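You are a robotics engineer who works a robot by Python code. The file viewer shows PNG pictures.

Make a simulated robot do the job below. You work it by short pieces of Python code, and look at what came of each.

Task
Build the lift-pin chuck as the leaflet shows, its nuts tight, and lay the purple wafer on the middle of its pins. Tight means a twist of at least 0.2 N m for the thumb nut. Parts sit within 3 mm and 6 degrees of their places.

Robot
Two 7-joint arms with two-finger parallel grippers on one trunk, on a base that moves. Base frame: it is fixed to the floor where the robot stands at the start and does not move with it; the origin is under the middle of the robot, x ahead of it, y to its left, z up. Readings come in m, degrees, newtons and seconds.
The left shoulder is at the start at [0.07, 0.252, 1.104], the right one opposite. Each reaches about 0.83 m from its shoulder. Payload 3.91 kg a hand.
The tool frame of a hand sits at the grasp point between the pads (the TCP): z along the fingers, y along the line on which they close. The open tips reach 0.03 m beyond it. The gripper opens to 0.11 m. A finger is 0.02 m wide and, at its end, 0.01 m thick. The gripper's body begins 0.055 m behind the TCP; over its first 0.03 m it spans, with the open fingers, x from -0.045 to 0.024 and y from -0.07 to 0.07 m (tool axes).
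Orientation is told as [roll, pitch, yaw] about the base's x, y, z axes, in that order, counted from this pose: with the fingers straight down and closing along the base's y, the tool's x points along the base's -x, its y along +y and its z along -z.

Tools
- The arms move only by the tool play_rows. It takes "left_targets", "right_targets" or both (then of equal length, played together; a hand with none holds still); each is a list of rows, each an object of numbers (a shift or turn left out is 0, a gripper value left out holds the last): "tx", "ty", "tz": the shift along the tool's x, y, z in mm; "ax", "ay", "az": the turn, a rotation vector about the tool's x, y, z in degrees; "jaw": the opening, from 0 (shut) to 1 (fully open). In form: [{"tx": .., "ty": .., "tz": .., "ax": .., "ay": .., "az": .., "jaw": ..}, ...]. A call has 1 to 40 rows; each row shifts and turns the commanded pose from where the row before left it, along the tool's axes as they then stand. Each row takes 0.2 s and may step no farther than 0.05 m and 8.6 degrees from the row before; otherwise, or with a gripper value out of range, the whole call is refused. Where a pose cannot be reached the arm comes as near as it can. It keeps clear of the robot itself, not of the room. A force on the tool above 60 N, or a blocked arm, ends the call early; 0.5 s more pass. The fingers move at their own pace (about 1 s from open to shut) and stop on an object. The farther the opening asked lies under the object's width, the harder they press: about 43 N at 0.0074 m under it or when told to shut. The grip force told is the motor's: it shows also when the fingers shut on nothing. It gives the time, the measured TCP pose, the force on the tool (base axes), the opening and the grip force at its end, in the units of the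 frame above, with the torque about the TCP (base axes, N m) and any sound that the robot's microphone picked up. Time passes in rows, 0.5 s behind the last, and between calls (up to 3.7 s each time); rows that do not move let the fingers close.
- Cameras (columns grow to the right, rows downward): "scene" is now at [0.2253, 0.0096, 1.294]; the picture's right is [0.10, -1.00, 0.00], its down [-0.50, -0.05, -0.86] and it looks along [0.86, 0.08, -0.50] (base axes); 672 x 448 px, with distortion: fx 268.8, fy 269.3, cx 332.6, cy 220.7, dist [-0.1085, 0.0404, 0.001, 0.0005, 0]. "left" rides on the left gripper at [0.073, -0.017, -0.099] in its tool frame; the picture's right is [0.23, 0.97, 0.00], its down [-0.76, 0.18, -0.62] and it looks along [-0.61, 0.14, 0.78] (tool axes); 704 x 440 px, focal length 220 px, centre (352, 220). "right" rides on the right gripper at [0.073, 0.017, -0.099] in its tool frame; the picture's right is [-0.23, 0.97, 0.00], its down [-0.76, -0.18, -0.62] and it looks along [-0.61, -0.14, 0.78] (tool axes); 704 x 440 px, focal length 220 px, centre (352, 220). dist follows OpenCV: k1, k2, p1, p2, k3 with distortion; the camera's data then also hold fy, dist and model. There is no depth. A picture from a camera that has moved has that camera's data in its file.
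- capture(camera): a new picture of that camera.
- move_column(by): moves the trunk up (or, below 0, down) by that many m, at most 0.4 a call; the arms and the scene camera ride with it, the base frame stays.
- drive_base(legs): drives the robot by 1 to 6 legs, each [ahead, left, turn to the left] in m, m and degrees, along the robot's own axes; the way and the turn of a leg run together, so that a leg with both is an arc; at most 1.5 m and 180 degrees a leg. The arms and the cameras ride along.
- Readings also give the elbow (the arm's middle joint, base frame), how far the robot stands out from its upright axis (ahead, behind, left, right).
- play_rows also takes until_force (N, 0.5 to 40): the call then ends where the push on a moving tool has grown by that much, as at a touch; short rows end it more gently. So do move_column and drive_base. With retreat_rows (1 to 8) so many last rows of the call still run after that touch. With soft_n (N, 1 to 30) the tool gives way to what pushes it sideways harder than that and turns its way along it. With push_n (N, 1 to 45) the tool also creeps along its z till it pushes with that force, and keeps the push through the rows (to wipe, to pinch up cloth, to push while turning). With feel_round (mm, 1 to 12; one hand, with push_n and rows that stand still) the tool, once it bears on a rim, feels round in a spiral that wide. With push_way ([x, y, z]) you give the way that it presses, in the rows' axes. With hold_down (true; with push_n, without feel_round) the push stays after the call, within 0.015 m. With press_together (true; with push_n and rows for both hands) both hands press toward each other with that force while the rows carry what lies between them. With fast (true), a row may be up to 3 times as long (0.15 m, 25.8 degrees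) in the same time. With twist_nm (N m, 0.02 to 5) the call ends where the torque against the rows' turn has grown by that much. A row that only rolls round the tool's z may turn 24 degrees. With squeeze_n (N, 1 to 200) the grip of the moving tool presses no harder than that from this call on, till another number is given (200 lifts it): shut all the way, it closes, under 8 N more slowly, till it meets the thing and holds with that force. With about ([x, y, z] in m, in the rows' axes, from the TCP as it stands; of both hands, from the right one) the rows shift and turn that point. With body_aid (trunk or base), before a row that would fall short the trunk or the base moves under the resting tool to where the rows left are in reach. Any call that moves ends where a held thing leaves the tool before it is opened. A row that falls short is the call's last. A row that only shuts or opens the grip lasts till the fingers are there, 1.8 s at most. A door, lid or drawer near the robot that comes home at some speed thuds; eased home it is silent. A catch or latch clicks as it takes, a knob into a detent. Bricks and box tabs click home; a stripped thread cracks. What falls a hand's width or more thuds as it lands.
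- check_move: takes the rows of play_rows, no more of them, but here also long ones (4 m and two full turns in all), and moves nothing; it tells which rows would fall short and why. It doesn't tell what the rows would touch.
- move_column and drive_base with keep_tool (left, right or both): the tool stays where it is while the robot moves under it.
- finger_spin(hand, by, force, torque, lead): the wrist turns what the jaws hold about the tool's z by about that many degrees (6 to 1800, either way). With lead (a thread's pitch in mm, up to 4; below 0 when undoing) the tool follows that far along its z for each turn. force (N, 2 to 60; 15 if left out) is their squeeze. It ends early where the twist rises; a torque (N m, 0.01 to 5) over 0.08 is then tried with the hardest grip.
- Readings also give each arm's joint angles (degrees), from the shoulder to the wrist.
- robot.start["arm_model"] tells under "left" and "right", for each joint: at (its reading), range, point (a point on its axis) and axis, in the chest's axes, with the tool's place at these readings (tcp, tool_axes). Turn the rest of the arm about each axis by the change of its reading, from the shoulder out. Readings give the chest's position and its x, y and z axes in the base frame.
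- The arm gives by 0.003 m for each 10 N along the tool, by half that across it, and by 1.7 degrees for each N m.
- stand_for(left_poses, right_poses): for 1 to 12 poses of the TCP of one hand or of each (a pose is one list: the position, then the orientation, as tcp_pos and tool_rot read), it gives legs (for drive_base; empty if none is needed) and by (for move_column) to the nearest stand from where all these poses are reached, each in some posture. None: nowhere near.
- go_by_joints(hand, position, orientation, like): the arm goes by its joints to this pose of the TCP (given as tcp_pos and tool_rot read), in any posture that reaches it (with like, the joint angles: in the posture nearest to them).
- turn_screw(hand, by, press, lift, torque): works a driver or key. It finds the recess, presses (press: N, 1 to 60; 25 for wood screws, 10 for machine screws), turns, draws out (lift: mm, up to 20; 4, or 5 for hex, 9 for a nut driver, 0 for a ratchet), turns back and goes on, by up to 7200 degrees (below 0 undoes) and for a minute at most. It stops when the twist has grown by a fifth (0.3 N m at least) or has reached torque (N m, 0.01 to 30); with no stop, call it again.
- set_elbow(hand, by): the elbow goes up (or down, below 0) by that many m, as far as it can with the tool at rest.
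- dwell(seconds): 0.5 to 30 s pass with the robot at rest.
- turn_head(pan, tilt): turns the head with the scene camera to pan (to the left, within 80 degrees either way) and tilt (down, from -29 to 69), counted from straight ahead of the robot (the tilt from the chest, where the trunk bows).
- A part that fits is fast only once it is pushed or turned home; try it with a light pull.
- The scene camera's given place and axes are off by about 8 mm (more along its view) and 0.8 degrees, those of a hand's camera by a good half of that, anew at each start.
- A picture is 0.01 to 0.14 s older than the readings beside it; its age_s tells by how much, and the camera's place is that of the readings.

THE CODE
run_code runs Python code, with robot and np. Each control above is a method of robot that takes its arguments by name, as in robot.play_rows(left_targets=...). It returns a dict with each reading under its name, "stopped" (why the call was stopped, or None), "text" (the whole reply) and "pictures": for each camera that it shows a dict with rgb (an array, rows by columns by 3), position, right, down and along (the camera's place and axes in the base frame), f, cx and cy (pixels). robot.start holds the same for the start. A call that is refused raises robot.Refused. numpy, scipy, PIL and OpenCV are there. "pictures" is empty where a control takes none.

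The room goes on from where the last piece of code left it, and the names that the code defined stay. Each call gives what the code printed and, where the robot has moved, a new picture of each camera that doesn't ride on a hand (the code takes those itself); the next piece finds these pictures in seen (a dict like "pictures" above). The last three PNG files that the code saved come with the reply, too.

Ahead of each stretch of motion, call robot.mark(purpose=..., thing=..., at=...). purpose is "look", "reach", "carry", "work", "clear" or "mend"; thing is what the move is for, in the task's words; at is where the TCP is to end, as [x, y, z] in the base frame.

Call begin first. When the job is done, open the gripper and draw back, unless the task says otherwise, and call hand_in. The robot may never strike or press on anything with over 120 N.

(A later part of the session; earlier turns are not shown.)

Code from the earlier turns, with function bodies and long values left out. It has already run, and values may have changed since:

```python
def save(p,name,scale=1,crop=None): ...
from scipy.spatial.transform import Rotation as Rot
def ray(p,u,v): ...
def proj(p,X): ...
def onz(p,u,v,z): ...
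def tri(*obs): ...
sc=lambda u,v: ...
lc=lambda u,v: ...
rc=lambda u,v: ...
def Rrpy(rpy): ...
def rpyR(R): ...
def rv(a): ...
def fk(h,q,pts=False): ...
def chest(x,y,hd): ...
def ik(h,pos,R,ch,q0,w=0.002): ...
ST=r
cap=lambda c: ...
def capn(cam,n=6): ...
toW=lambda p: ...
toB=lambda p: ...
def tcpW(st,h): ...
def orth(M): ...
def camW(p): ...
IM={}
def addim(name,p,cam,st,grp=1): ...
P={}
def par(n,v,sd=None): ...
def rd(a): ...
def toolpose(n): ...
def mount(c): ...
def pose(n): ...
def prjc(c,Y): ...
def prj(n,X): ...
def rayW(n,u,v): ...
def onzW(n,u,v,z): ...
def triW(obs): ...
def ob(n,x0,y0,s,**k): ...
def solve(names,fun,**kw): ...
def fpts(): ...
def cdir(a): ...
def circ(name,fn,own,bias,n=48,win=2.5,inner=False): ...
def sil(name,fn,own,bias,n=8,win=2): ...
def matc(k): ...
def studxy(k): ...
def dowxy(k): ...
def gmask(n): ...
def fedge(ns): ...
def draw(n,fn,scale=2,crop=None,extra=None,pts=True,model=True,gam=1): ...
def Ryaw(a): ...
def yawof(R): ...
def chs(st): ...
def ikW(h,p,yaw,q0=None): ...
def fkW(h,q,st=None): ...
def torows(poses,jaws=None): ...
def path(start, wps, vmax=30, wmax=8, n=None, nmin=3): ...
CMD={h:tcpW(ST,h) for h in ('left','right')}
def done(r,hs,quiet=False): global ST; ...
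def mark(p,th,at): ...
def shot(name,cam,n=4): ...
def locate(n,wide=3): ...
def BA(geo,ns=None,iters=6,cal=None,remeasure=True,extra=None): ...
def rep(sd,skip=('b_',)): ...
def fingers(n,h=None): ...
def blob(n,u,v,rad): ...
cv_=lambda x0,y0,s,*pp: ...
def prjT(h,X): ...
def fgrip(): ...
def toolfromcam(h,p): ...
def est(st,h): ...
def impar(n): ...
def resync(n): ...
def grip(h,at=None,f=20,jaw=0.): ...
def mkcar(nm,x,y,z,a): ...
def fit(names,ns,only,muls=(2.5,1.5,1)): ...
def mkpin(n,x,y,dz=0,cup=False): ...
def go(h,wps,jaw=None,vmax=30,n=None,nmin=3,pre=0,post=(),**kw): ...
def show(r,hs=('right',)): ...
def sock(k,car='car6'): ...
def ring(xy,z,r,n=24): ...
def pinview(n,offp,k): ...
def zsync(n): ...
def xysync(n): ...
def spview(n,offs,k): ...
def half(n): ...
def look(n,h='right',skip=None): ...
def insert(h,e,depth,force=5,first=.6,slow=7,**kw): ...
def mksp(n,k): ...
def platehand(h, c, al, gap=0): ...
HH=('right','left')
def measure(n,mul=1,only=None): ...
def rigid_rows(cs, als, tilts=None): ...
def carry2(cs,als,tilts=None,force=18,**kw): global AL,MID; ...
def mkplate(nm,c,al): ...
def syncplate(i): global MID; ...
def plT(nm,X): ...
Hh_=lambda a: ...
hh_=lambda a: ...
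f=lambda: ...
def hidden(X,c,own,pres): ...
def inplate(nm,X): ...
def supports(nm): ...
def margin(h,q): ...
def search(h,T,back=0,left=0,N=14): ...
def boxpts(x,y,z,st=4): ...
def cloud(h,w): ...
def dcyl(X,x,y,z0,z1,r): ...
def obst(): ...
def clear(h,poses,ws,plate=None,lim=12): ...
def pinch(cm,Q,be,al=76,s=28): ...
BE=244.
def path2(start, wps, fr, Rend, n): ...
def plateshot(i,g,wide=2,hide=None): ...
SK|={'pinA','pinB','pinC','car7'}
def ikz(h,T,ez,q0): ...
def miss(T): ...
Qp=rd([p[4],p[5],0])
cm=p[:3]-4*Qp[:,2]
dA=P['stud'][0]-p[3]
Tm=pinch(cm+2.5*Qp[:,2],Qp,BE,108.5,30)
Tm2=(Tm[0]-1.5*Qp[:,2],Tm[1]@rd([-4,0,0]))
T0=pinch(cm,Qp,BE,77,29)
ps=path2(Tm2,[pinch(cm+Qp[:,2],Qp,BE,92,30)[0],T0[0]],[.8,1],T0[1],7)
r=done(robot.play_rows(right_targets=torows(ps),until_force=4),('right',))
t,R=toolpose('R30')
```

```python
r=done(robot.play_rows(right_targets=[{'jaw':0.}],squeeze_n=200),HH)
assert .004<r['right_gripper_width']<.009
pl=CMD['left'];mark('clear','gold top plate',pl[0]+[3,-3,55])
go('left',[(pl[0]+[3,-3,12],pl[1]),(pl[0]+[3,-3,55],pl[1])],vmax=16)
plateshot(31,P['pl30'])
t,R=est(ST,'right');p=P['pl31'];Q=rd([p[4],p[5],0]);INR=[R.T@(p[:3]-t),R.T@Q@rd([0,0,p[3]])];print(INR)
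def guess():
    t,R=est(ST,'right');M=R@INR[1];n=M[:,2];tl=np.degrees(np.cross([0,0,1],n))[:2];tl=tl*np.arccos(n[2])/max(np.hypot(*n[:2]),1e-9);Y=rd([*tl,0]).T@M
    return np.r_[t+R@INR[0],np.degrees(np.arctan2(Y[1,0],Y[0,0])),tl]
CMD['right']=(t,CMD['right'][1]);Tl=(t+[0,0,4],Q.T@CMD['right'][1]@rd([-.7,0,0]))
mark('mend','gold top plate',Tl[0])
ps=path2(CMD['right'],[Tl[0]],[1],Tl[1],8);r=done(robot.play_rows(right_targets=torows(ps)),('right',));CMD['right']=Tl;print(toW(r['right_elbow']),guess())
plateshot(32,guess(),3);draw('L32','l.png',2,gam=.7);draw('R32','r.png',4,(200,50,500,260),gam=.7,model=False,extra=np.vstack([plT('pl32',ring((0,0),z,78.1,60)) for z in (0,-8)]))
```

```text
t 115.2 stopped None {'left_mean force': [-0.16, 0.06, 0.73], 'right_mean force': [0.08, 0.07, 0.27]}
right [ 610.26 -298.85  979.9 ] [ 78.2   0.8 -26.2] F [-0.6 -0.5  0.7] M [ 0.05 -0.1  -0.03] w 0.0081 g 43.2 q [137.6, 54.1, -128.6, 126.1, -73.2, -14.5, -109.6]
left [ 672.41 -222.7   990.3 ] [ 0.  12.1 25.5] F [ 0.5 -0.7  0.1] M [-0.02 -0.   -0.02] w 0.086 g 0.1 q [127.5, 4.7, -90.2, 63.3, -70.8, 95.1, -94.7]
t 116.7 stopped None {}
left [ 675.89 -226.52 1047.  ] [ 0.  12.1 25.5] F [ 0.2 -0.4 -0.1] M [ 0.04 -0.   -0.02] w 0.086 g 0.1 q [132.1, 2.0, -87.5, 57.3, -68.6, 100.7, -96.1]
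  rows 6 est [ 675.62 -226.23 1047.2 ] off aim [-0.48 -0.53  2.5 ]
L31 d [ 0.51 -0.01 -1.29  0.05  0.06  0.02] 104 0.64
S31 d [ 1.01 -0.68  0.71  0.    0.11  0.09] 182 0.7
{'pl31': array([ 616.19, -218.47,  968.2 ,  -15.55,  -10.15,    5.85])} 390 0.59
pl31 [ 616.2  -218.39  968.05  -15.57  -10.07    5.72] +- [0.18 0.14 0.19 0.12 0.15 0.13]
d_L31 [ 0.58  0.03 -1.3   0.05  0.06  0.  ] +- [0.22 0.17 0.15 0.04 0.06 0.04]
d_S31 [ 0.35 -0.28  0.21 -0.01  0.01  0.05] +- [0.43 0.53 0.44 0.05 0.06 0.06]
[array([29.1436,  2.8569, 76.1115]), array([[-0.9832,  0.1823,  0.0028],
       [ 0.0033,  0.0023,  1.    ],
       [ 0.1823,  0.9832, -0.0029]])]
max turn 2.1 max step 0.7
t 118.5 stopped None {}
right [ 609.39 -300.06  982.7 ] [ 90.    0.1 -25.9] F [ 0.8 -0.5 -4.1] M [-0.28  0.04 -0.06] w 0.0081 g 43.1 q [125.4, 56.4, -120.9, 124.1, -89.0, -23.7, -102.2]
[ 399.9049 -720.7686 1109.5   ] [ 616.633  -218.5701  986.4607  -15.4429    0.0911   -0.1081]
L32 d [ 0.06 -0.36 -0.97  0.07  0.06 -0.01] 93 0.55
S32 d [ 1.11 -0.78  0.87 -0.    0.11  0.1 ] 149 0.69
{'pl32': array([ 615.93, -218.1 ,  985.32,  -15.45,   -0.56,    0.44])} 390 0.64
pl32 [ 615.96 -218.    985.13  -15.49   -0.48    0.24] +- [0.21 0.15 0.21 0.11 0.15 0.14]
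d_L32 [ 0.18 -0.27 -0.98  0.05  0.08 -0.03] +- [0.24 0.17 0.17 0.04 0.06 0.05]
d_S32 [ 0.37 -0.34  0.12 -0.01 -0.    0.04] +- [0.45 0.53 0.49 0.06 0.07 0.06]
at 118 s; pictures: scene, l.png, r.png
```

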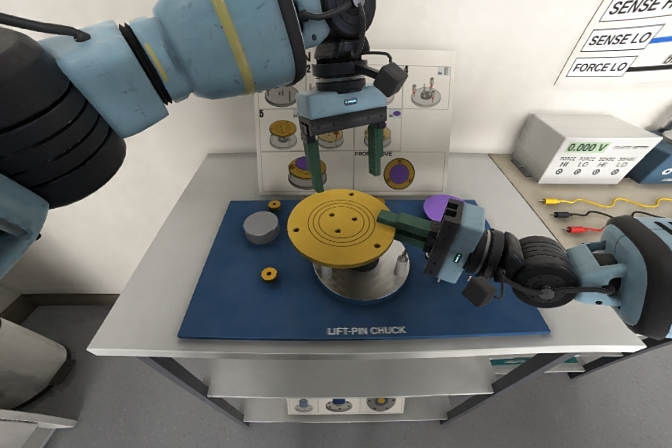

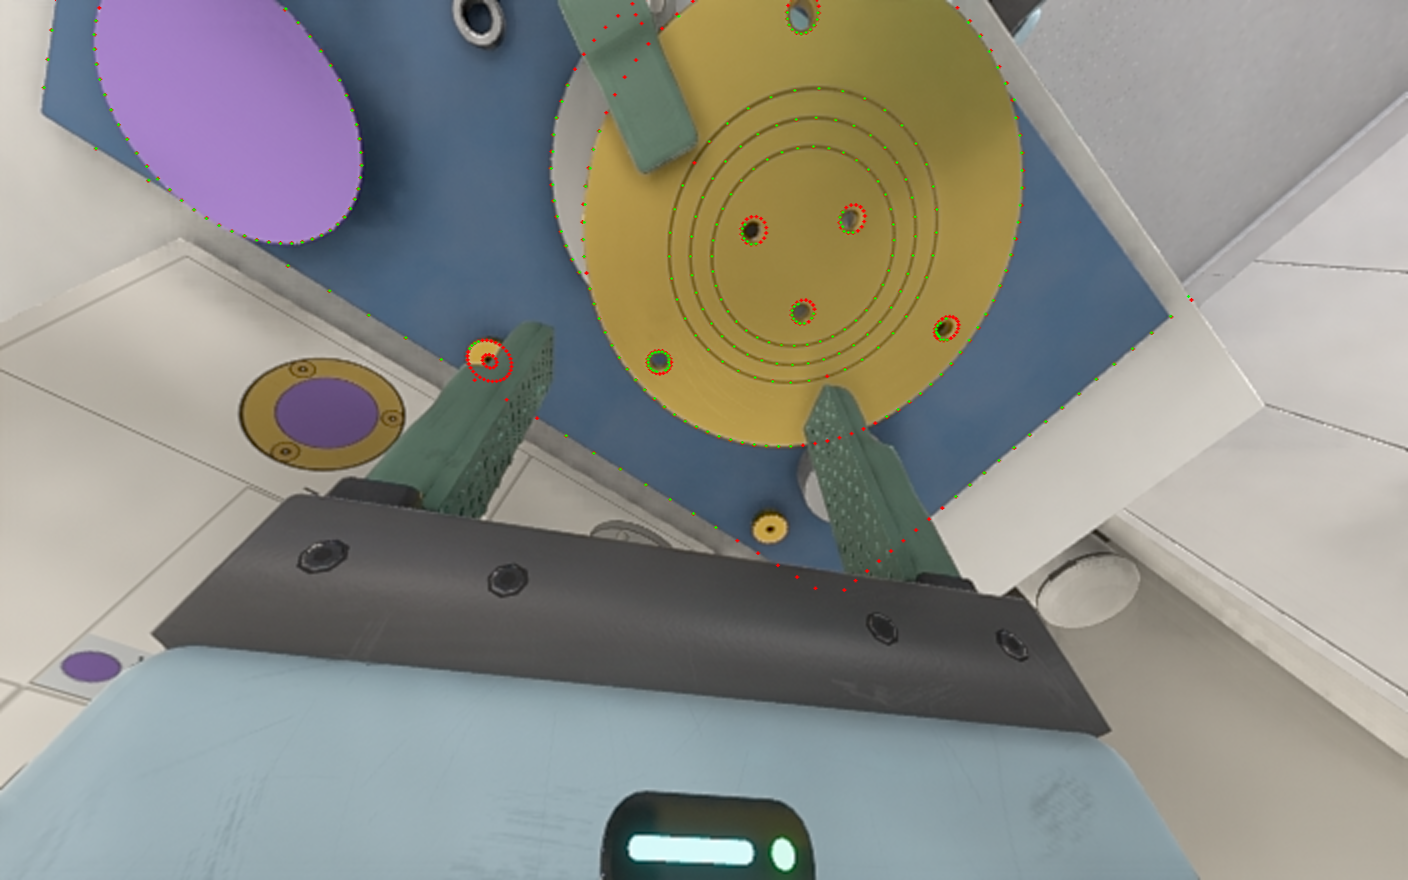

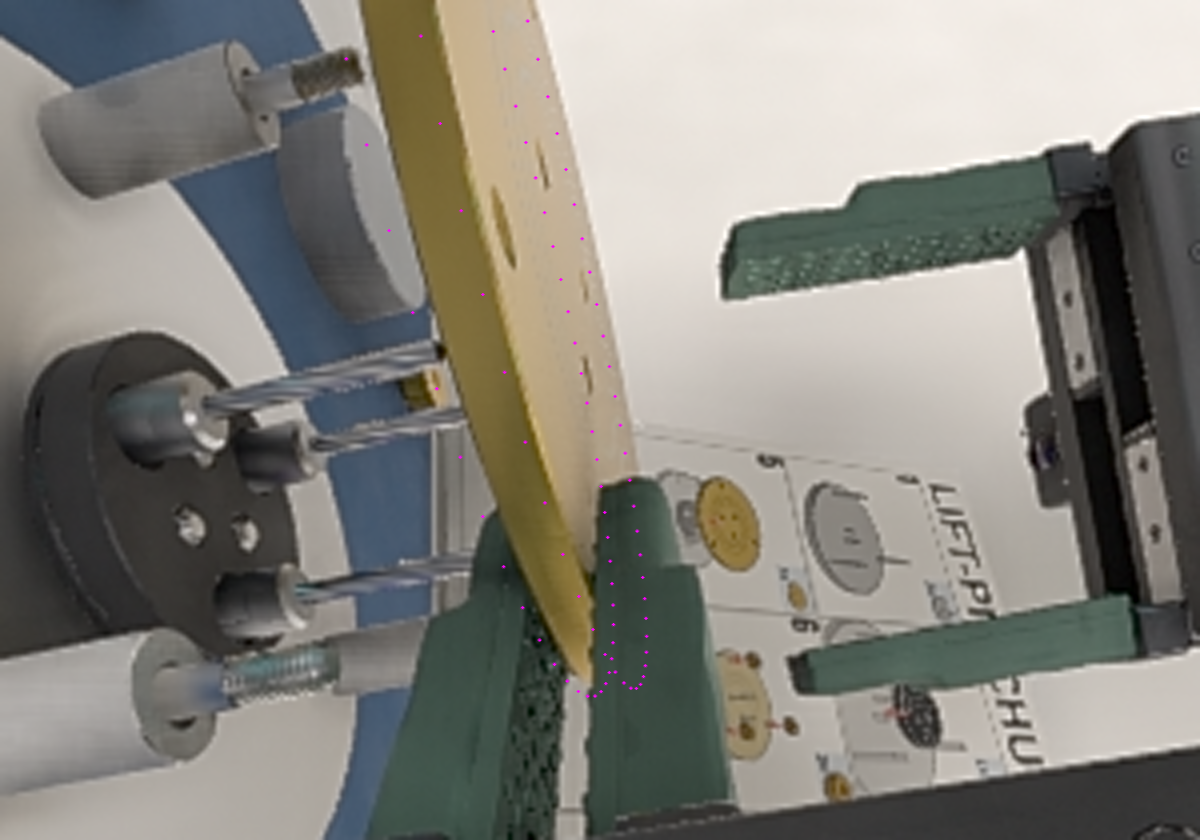

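```python
HIDE=[[(278,0),(330,0),(365,175),(365,230),(340,225),(310,150)]]
def rside(n,nm):
    IM[n]['hide']=HIDE;IM[n]['skip']={'spL','spF','spR','pinA','pinB','pinC','mat','stud0',nm}|{'car7H%d'%k for k in range(3)}|{'car7h%d'%k for k in range(3)};locate(n,3)
def pinpts(): return np.vstack([ring(P[n][:2],926.8,6,12) for n in ('pinA','pinB','pinC')]+[[[*P[n][:2],z] for z in range(932,969,4)] for n in ('pinA','pinB','pinC')]+[ring(P['car7'][:2],914.2,30,40)]+[[[*studxy(k),z] for z in range(938,959,4)] for k in range(3)])
rside('R32','pl32');draw('R32','r.png',8,(200,50,350,235),gam=.7,model=False,extra=pinpts())
```

```text
R32 d [-0.49 -0.2  -2.21 -0.25  0.21  0.17] 122 0.8
at 118 s; pictures: r.png
```

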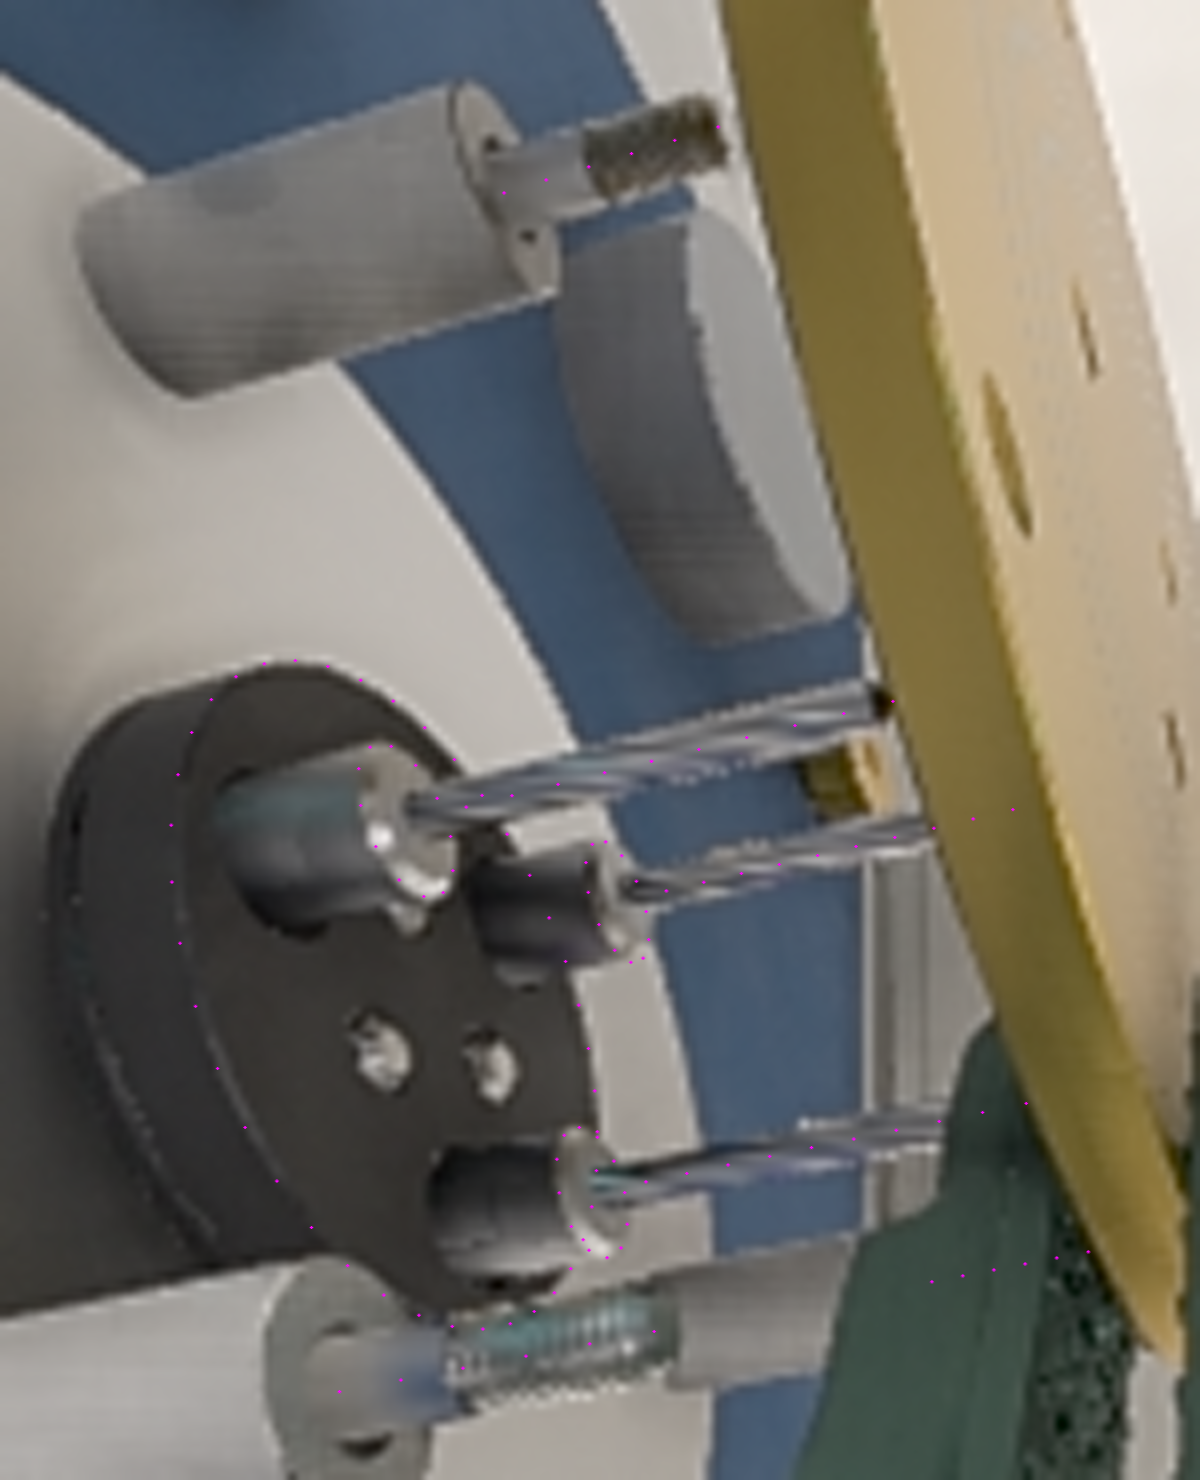

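```python
def setINR(nm):
    t,R=est(ST,'right');p=P[nm];INR[:]=[R.T@(p[:3]-t),R.T@rd([p[4],p[5],0])@rd([0,0,p[3]])]
def plate_goal(nm,xy,zu,tilt=(0,0),g=1.):
    p=P[nm];D=rd([*tilt,0])@rd([0,0,P['stud'][0]])@(rd([p[4],p[5],0])@rd([0,0,p[3]])).T;D=rv(Rot.from_matrix(D).as_rotvec()*g)
    t=est(ST,'right')[0];c=np.r_[p[:2]+g*(np.array(xy)-p[:2]),zu+8]
    return CMD['right'][0]+(c+D@(t-p[:3])-t),D@CMD['right'][1]
setINR('pl32');XY=P['base'][:2]+[-.2,.1];T=plate_goal('pl32',XY,972)
mark('carry','gold top plate',T[0]-[0,0,24])
ps=path2(CMD['right'],[CMD['right'][0]*.25+T[0]*.75+[0,0,3],T[0]],[.8,1],T[1],11)
r=done(robot.play_rows(right_targets=torows(ps)),('right',));CMD['right']=T;print(toW(r['right_elbow']),guess())
p=plateshot(33,guess(),3);print('err',p[:2]-P['base'][:2],p[3]-P['stud'][0],'underside',p[2]-8)
draw('L33','l.png',6,(260,0,480,220),gam=.7,model=False,extra=np.array([[*P[n][:2],968.2] for n in ('pinA','pinB','pinC')]+[[*studxy(k),958] for k in range(3)]))
rside('R33','pl33');draw('R33','r.png',7,(200,50,350,235),gam=.7,model=False,extra=pinpts())
t,R=toolpose('R32');p2=P['pl32'];v1=R.T@(p2[:3]-t);t,R=toolpose('R33');print(v1,R.T@(p[:3]-t))
```

```text
max turn 2.2 max step 4.7
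t 121.3 stopped None {}
right [ 630.38 -333.7   978.7 ] [ 91.2   0.1 -10.3] F [ 0.1  0.3 -3.6] M [-0.29 -0.06  0.01] w 0.0081 g 43.3 q [133.2, 52.6, -131.0, 107.8, -134.9, -41.5, -53.5]
[ 413.299  -710.0632 1137.    ] [ 615.141  -253.569   982.589     0.2205    0.7321   -0.0908]
L33 d [-0.39  1.17 -0.74  0.03  0.03  0.01] 125 0.6
S33 d [ 1.26 -0.5   0.32 -0.    0.09  0.12] 129 0.51
{'pl33': array([ 615.25, -253.05,  982.63,   -0.04,    0.92,    0.06])} 374 0.61
pl33 [ 615.24 -253.06  982.53   -0.02    1.05   -0.15] +- [0.13 0.15 0.15 0.13 0.18 0.15]
d_L33 [-0.28  1.2  -0.71  0.03  0.06  0.01] +- [0.19 0.18 0.12 0.04 0.06 0.03]
d_S33 [ 0.47 -0.33 -0.03  0.    0.    0.05] +- [0.48 0.56 0.43 0.05 0.07 0.07]
err [-0.32   -0.2794] -0.25271378566001357 underside 974.5263361737152
R33 d [-0.76  0.24 -2.88 -0.01 -0.04 -0.04] 104 0.83
[29.4305  4.1341 76.7862] [29.2541  4.3583 76.7903]
at 121 s; pictures: scene, l.png, r.png
```

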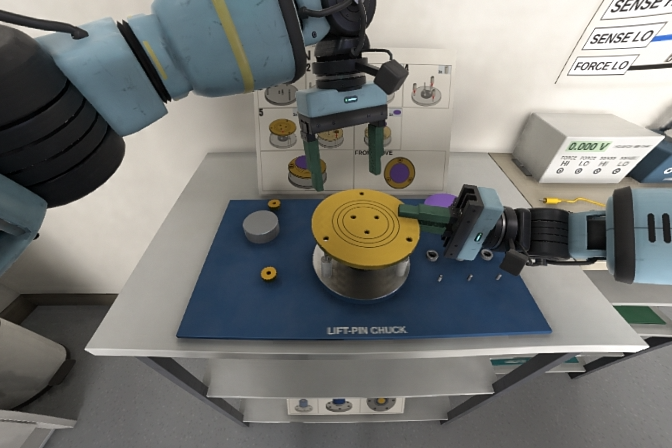

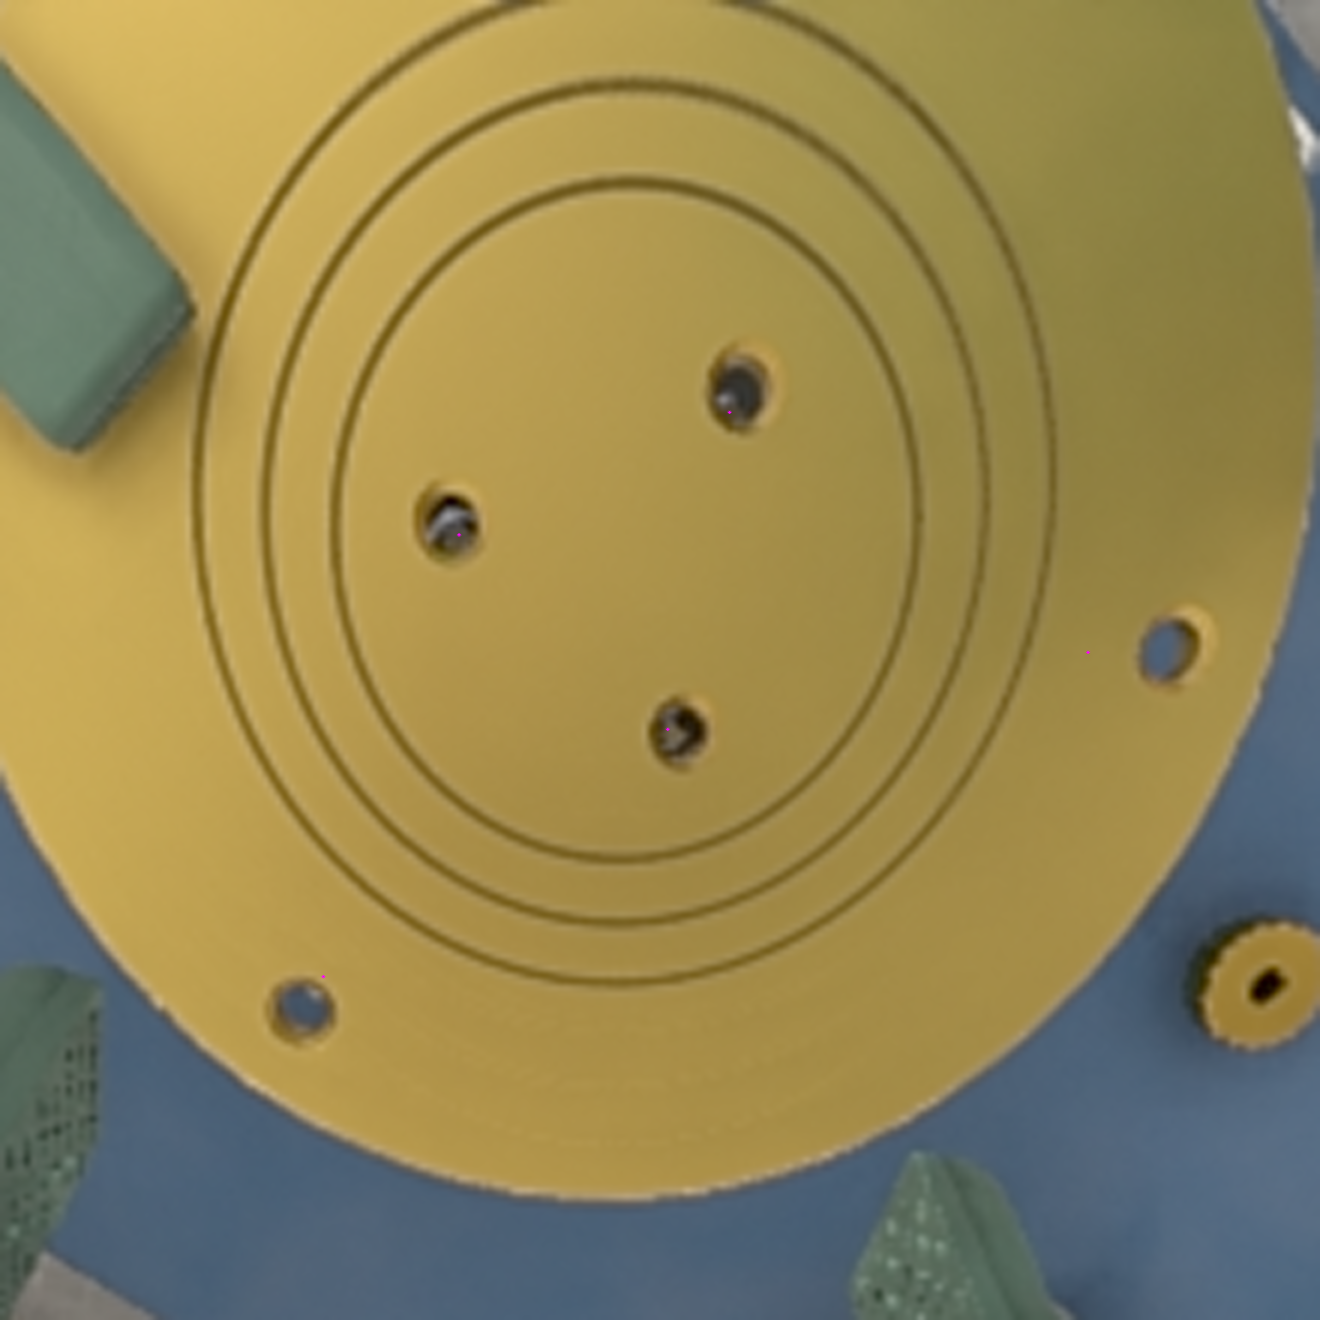

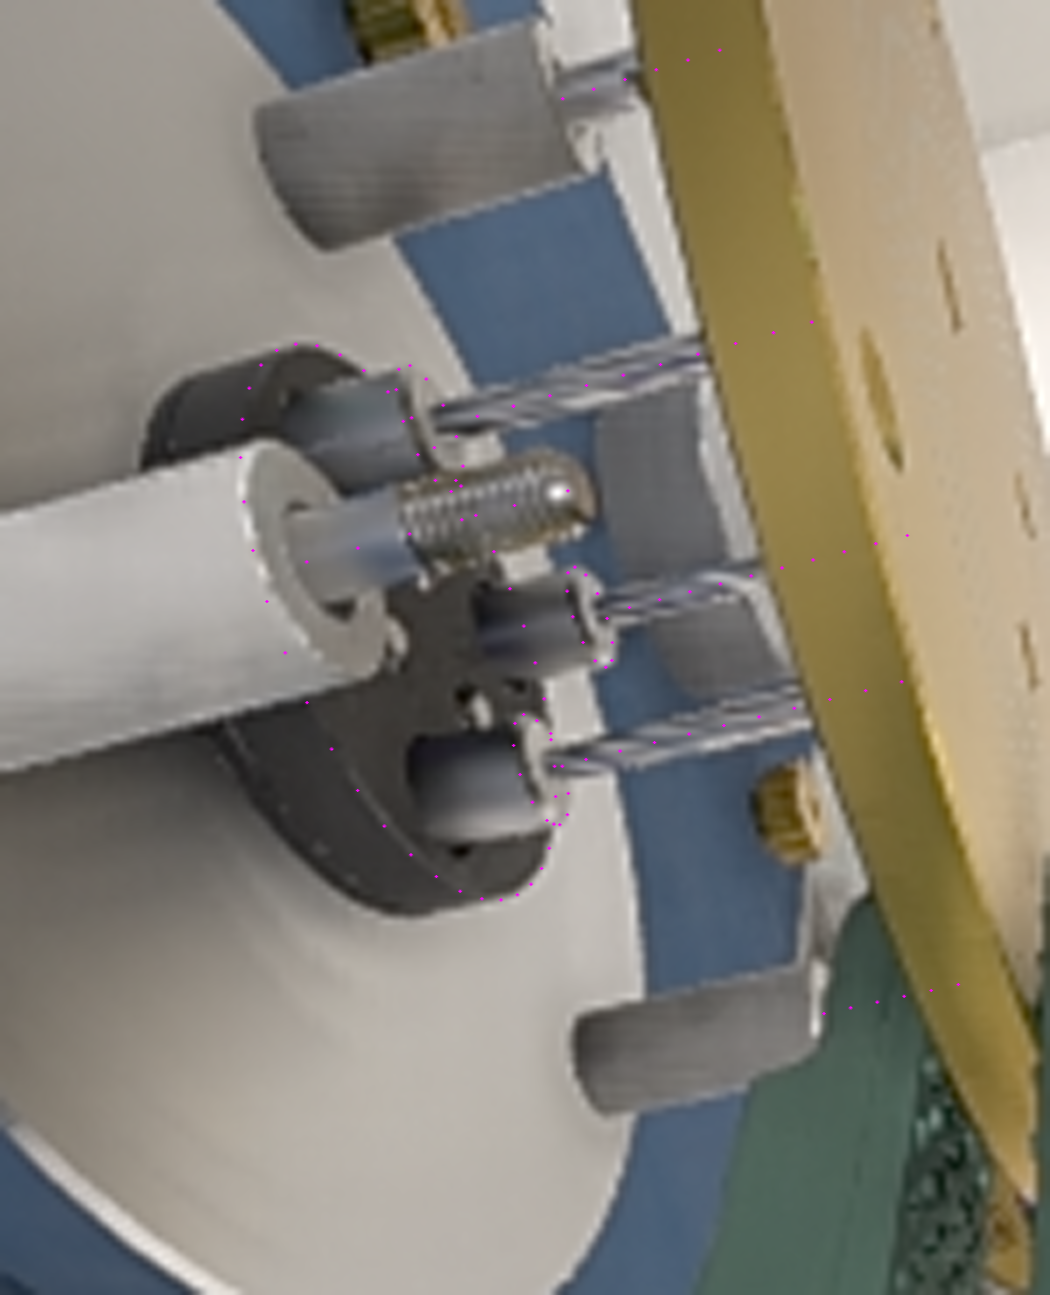

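```python
setINR('pl33');T=plate_goal('pl33',XY,960.5,(-.3,0),.8)
ps=path2(CMD['right'],[np.r_[T[0][:2],CMD['right'][0][2]-2],T[0]],[.9,1],T[1],7)
r=done(robot.play_rows(right_targets=torows(ps),until_force=3),('right',));CMD['right']=T;print(toW(r['right_elbow']),guess())
p=plateshot(34,guess(),3);print('err',p[:2]-P['base'][:2],p[3]-P['stud'][0],'underside',p[2]-8);supports('pl34')
draw('L34','l.png',6,(260,0,480,220),gam=.7,model=False,extra=np.array([[*P[n][:2],968.2] for n in ('pinA','pinB','pinC')]+[[*studxy(k),958] for k in range(3)]))
rside('R34','pl34');print(toolpose('R34')[0]);t,R=toolpose('R34')
draw('S34','s.png',5,(390,170,672,320),gam=.7,model=False,extra=np.vstack([np.array([[x,y,z] for x in (-45,24) for y in (-56,56) for z in range(-105,-54,5)]),ring((0,0),-190,62,36),ring((0,0),-190,45,36)])@R.T+t))
```

```text
Traceback (most recent call last):
  File "code60", line 8
    draw('S34','s.png',5,(390,170,672,320),gam=.7,model=False,extra=np.vstack([np.array([[x,y,z] for x in (-45,24) for y in (-56,56) for z in range(-105,-54,5)]),ring((0,0),-190,62,36),ring((0,0),-190,45,36)])@R.T+t))
                                                                                                                                                                                                                        ^
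SyntaxError: unmatched ')'
at 121 s; pictures: none, as the robot has not moved
```

```python
setINR('pl33');T=plate_goal('pl33',XY,960.5,(-.3,0),.8)
ps=path2(CMD['right'],[np.r_[T[0][:2],CMD['right'][0][2]-2],T[0]],[.9,1],T[1],7)
r=done(robot.play_rows(right_targets=torows(ps),until_force=3),('right',));CMD['right']=T;print(toW(r['right_elbow']),guess())
p=plateshot(34,guess(),3);print('err',p[:2]-P['base'][:2],p[3]-P['stud'][0],'underside',p[2]-8);supports('pl34')
draw('L34','l.png',6,(260,0,480,220),gam=.7,model=False,extra=np.array([[*P[n][:2],968.2] for n in ('pinA','pinB','pinC')]+[[*studxy(k),958] for k in range(3)]))
rside('R34','pl34');print(toolpose('R34')[0]);t,R=toolpose('R34')
X=np.vstack([np.array([[x,y,z] for x in (-45,24) for y in (-56,56) for z in range(-105,-54,5)]),ring((0,0),-190,62,36),ring((0,0),-190,45,36)])@R.T+t
draw('S34','s.png',5,(390,170,672,320),gam=.7,model=False,extra=X)
```

```text
max turn 0.6 max step 2.6
t 123.0 stopped None {}
right [ 630.29 -332.22  965.4 ] [ 90.2  -0.1 -10.3] F [-0.2  0.5 -3.2] M [-0.3  -0.05  0.06] w 0.0081 g 43.1 q [131.8, 52.1, -131.0, 107.0, -135.3, -41.2, -54.5]
[ 416.5102 -711.1982 1130.8   ] [ 615.9972 -252.3126  968.0494   -0.1013    0.033    -0.2205]
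L34 d [-0.47  1.2  -0.65  0.03  0.03  0.02] 125 0.61
S34 d [ 1.02 -0.48  0.44  0.    0.09  0.08] 134 0.64
{'pl34': array([ 615.93, -252.1 ,  969.5 ,   -0.08,    0.03,    0.14])} 384 0.55
pl34 [ 615.93 -252.12  969.45   -0.1     0.09    0.01] +- [0.13 0.15 0.16 0.13 0.2  0.15]
d_L34 [-0.41  1.19 -0.63  0.03  0.04  0.02] +- [0.19 0.18 0.12 0.04 0.06 0.03]
d_S34 [ 0.4  -0.32  0.12 -0.    0.01  0.04] +- [0.47 0.55 0.43 0.05 0.07 0.06]
err [0.3627 0.6638] -0.3409432237524399 underside 961.4475997062931
studF in plate (z from underside) [65.8 -0.3 -3.4] r 65.8
studL in plate (z from underside) [-33.8  56.4  -3.5] r 65.7
studR in plate (z from underside) [-33.1 -58.1  -3.4] r 66.9
pinA in plate (z from underside) [ 9.6 16.4  6.7] r 19.0
pinB in plate (z from underside) [  9.1 -17.7   6.8] r 19.9
pinC in plate (z from underside) [-20.9  -0.3   6.8] r 20.9
R34 d [-0.84  0.35 -1.27  0.02  0.02  0.05] 83 0.89
[ 630.8853 -332.9328  965.0488]
at 123 s; pictures: scene, l.png, s.png
```

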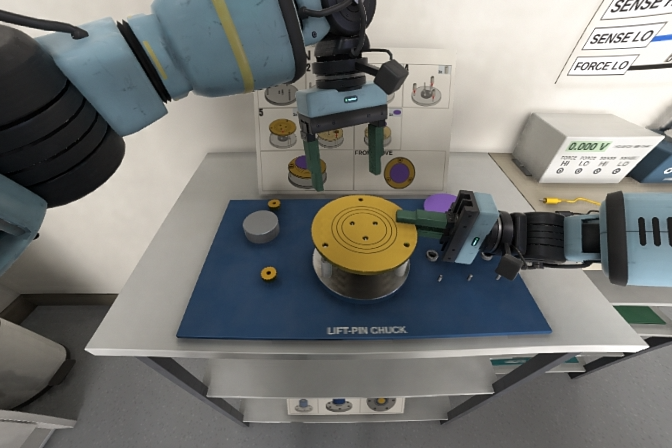

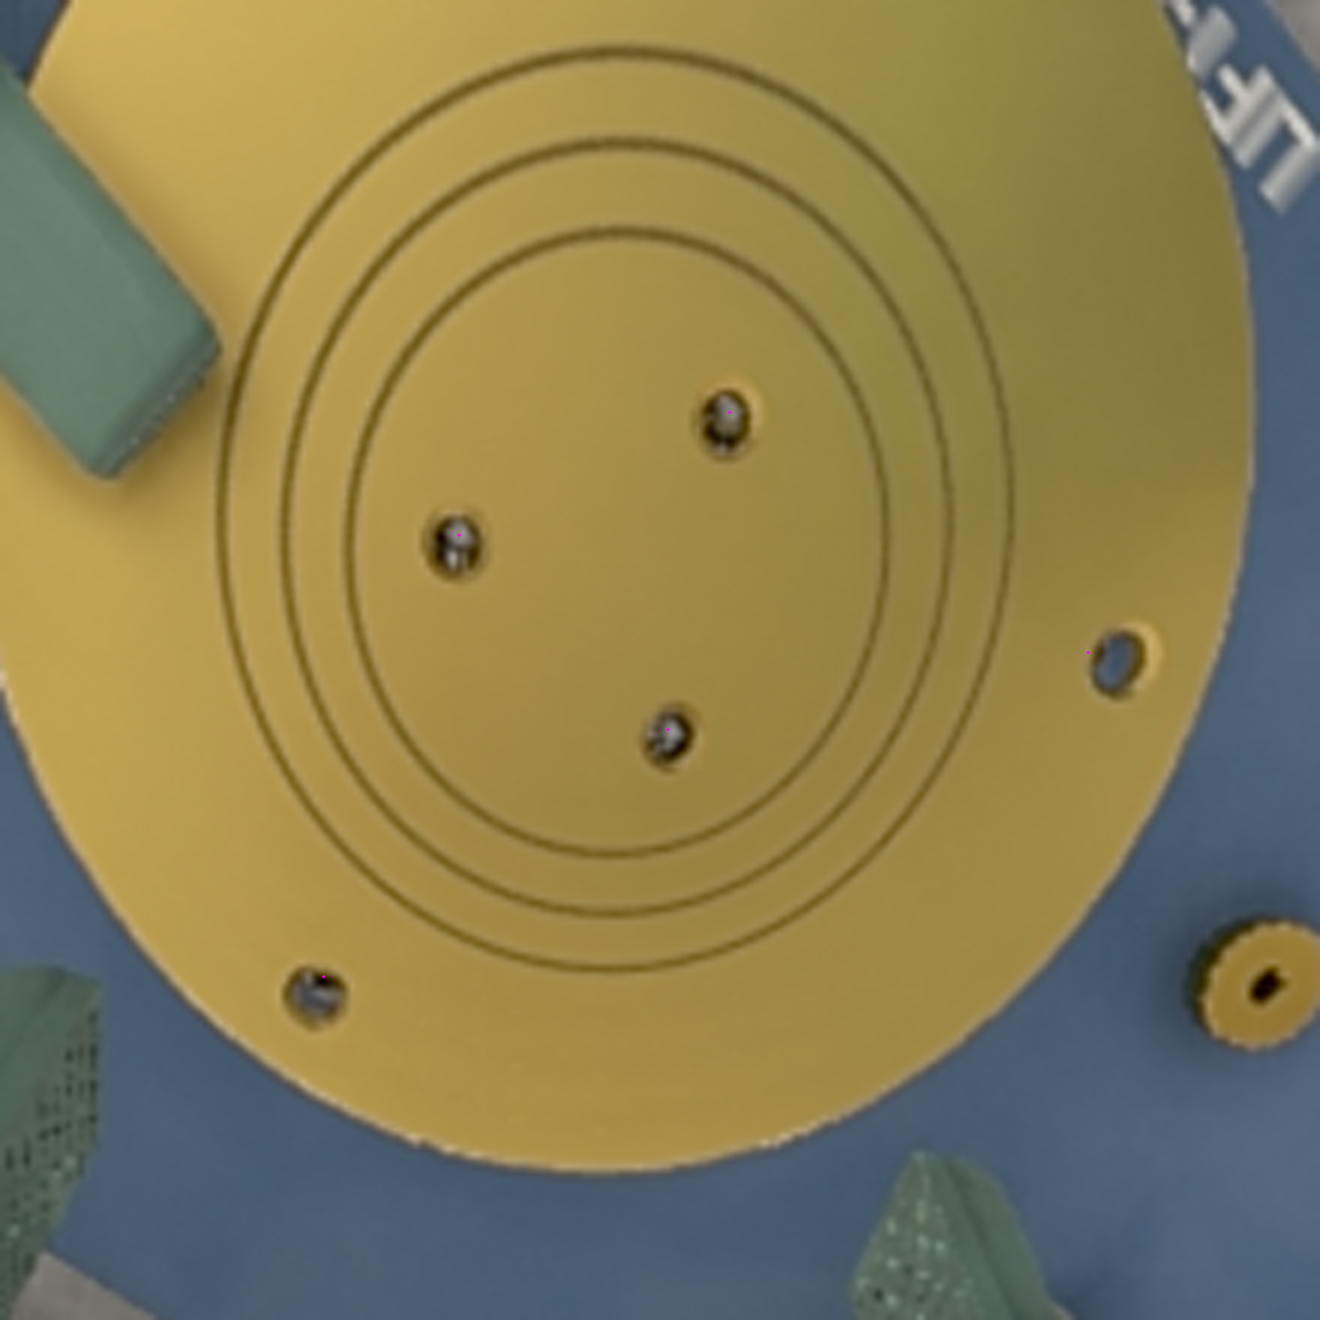

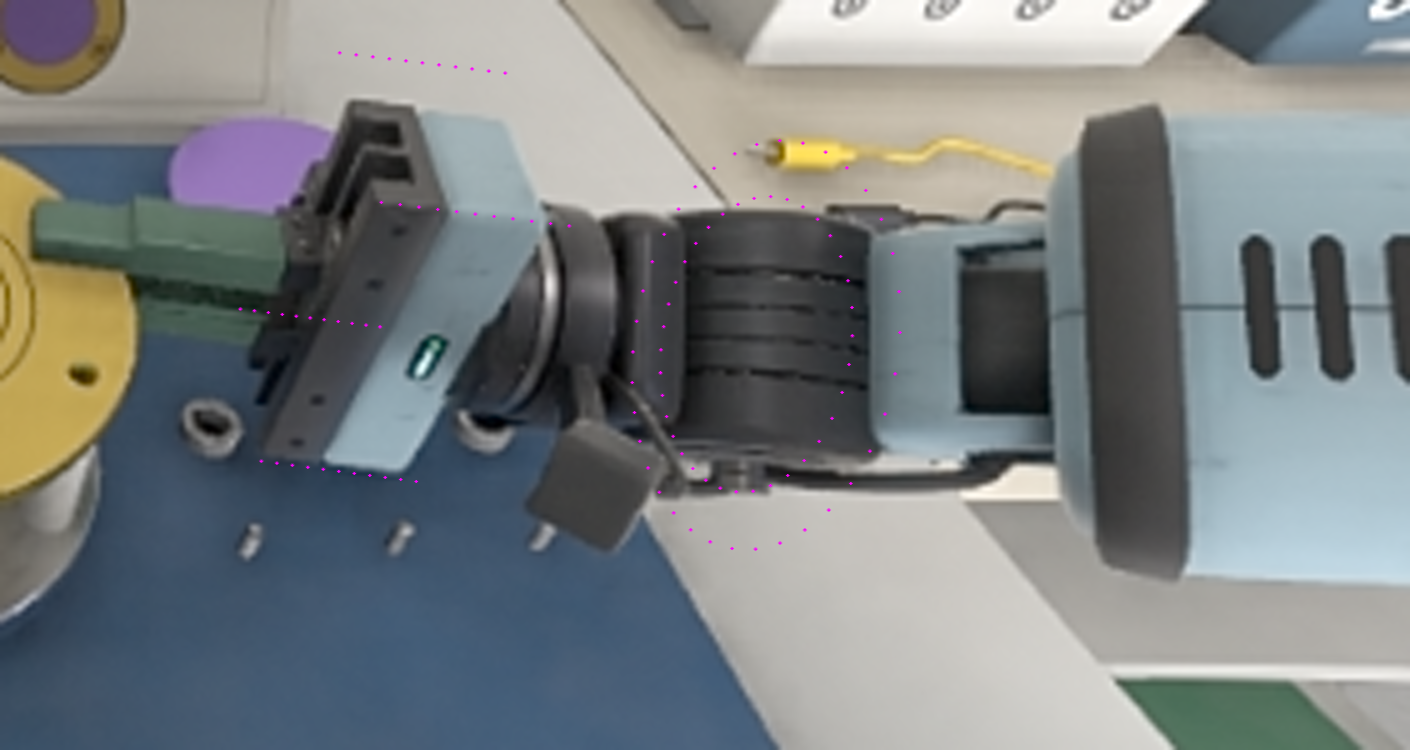

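```python
setINR('pl34');XY=P['base'][:2].copy();Ta=plate_goal('pl34',XY,960.5,(0,0),.85);Tb=(Ta[0]-[0,0,9.5],Ta[1])
ax=np.r_[cdir(BE+dA+90),0];cb=Tb[0]+Tb[1]@INR[0];Q=rd(-2.2*ax);Tc=(cb+Q@(Tb[0]-cb)-[0,0,8.7],Q@Tb[1]);print(Tc[0]-CMD['right'][0],Tc[1][:,2])
assert Tc[1][2,2]<0 and -17<(Tc[0]-CMD['right'][0])[2]
lin=lambda A,B,n:[(A[0]+(B[0]-A[0])*s,rv(Rot.from_matrix(B[1]@A[1].T).as_rotvec()*s)@A[1]) for s in np.arange(1,n+1)/n]
ps=[CMD['right'],Ta]+lin(Ta,Tb,5)+lin(Tb,Tc,4)
r=done(robot.play_rows(right_targets=torows(ps),until_force=4),('right',));CMD['right']=Tc if not r['stopped'] else est(r,'right');print(toW(r['right_elbow']),guess())
p=plateshot(35,guess(),3);print('err',p[:2]-P['base'][:2],p[3]-P['stud'][0],'underside',p[2]-8);supports('pl35')
draw('L35','l.png',5,(260,0,480,220),gam=.7,model=False);draw('R35','r.png',2,gam=.7,model=False)
```

```text
[  0.0929  -0.5407 -16.0866] [ 0.1699  0.9848 -0.037 ]
t 125.2 stopped None {}
right [ 631.33 -334.39  950.1 ] [87.9  0.  -9.8] F [-2.2 -0.1 -3.5] M [-0.32 -0.09  0.02] w 0.0081 g 42.9 q [131.4, 51.1, -132.2, 105.9, -136.9, -40.8, -53.8]
[ 420.5542 -704.0388 1127.2   ] [ 615.612  -253.2445  950.5016    0.4065   -2.2081    0.5252]
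L35 d [-0.8   1.04 -0.63  0.06 -0.01 -0.02] 153 0.6
S35 d [ 0.77 -0.09  0.46 -0.01  0.08  0.03] 225 0.79
{'pl35': array([ 615.6 , -252.7 ,  950.88,    0.05,   -2.16,    0.49])} 329 0.46
pl35 [ 615.6  -252.72  950.84    0.37   -2.1     0.45] +- [0.11 0.11 0.17 5.   0.23 0.16]
d_L35 [-0.74  1.05 -0.64  0.05  0.01 -0.02] +- [0.17 0.14 0.12 0.04 0.06 0.03]
d_S35 [ 0.42 -0.12  0.39 -0.01  0.05  0.03] +- [0.42 0.5  0.43 0.05 0.06 0.05]
err [0.0316 0.0646] 0.138449371618629 underside 942.8374121587104
studF in plate (z from underside) [66.  -0.5 15.7] r 66.0
studL in plate (z from underside) [-33.  57.  17.] r 65.9
studR in plate (z from underside) [-33.3 -57.5  12.8] r 66.4
pinA in plate (z from underside) [ 9.9 16.3 26.1] r 19.1
pinB in plate (z from underside) [  9.1 -17.8  24.8] r 20.0
pinC in plate (z from underside) [-20.8  -0.1  25.2] r 20.8
at 125 s; pictures: scene, l.png, r.png
```

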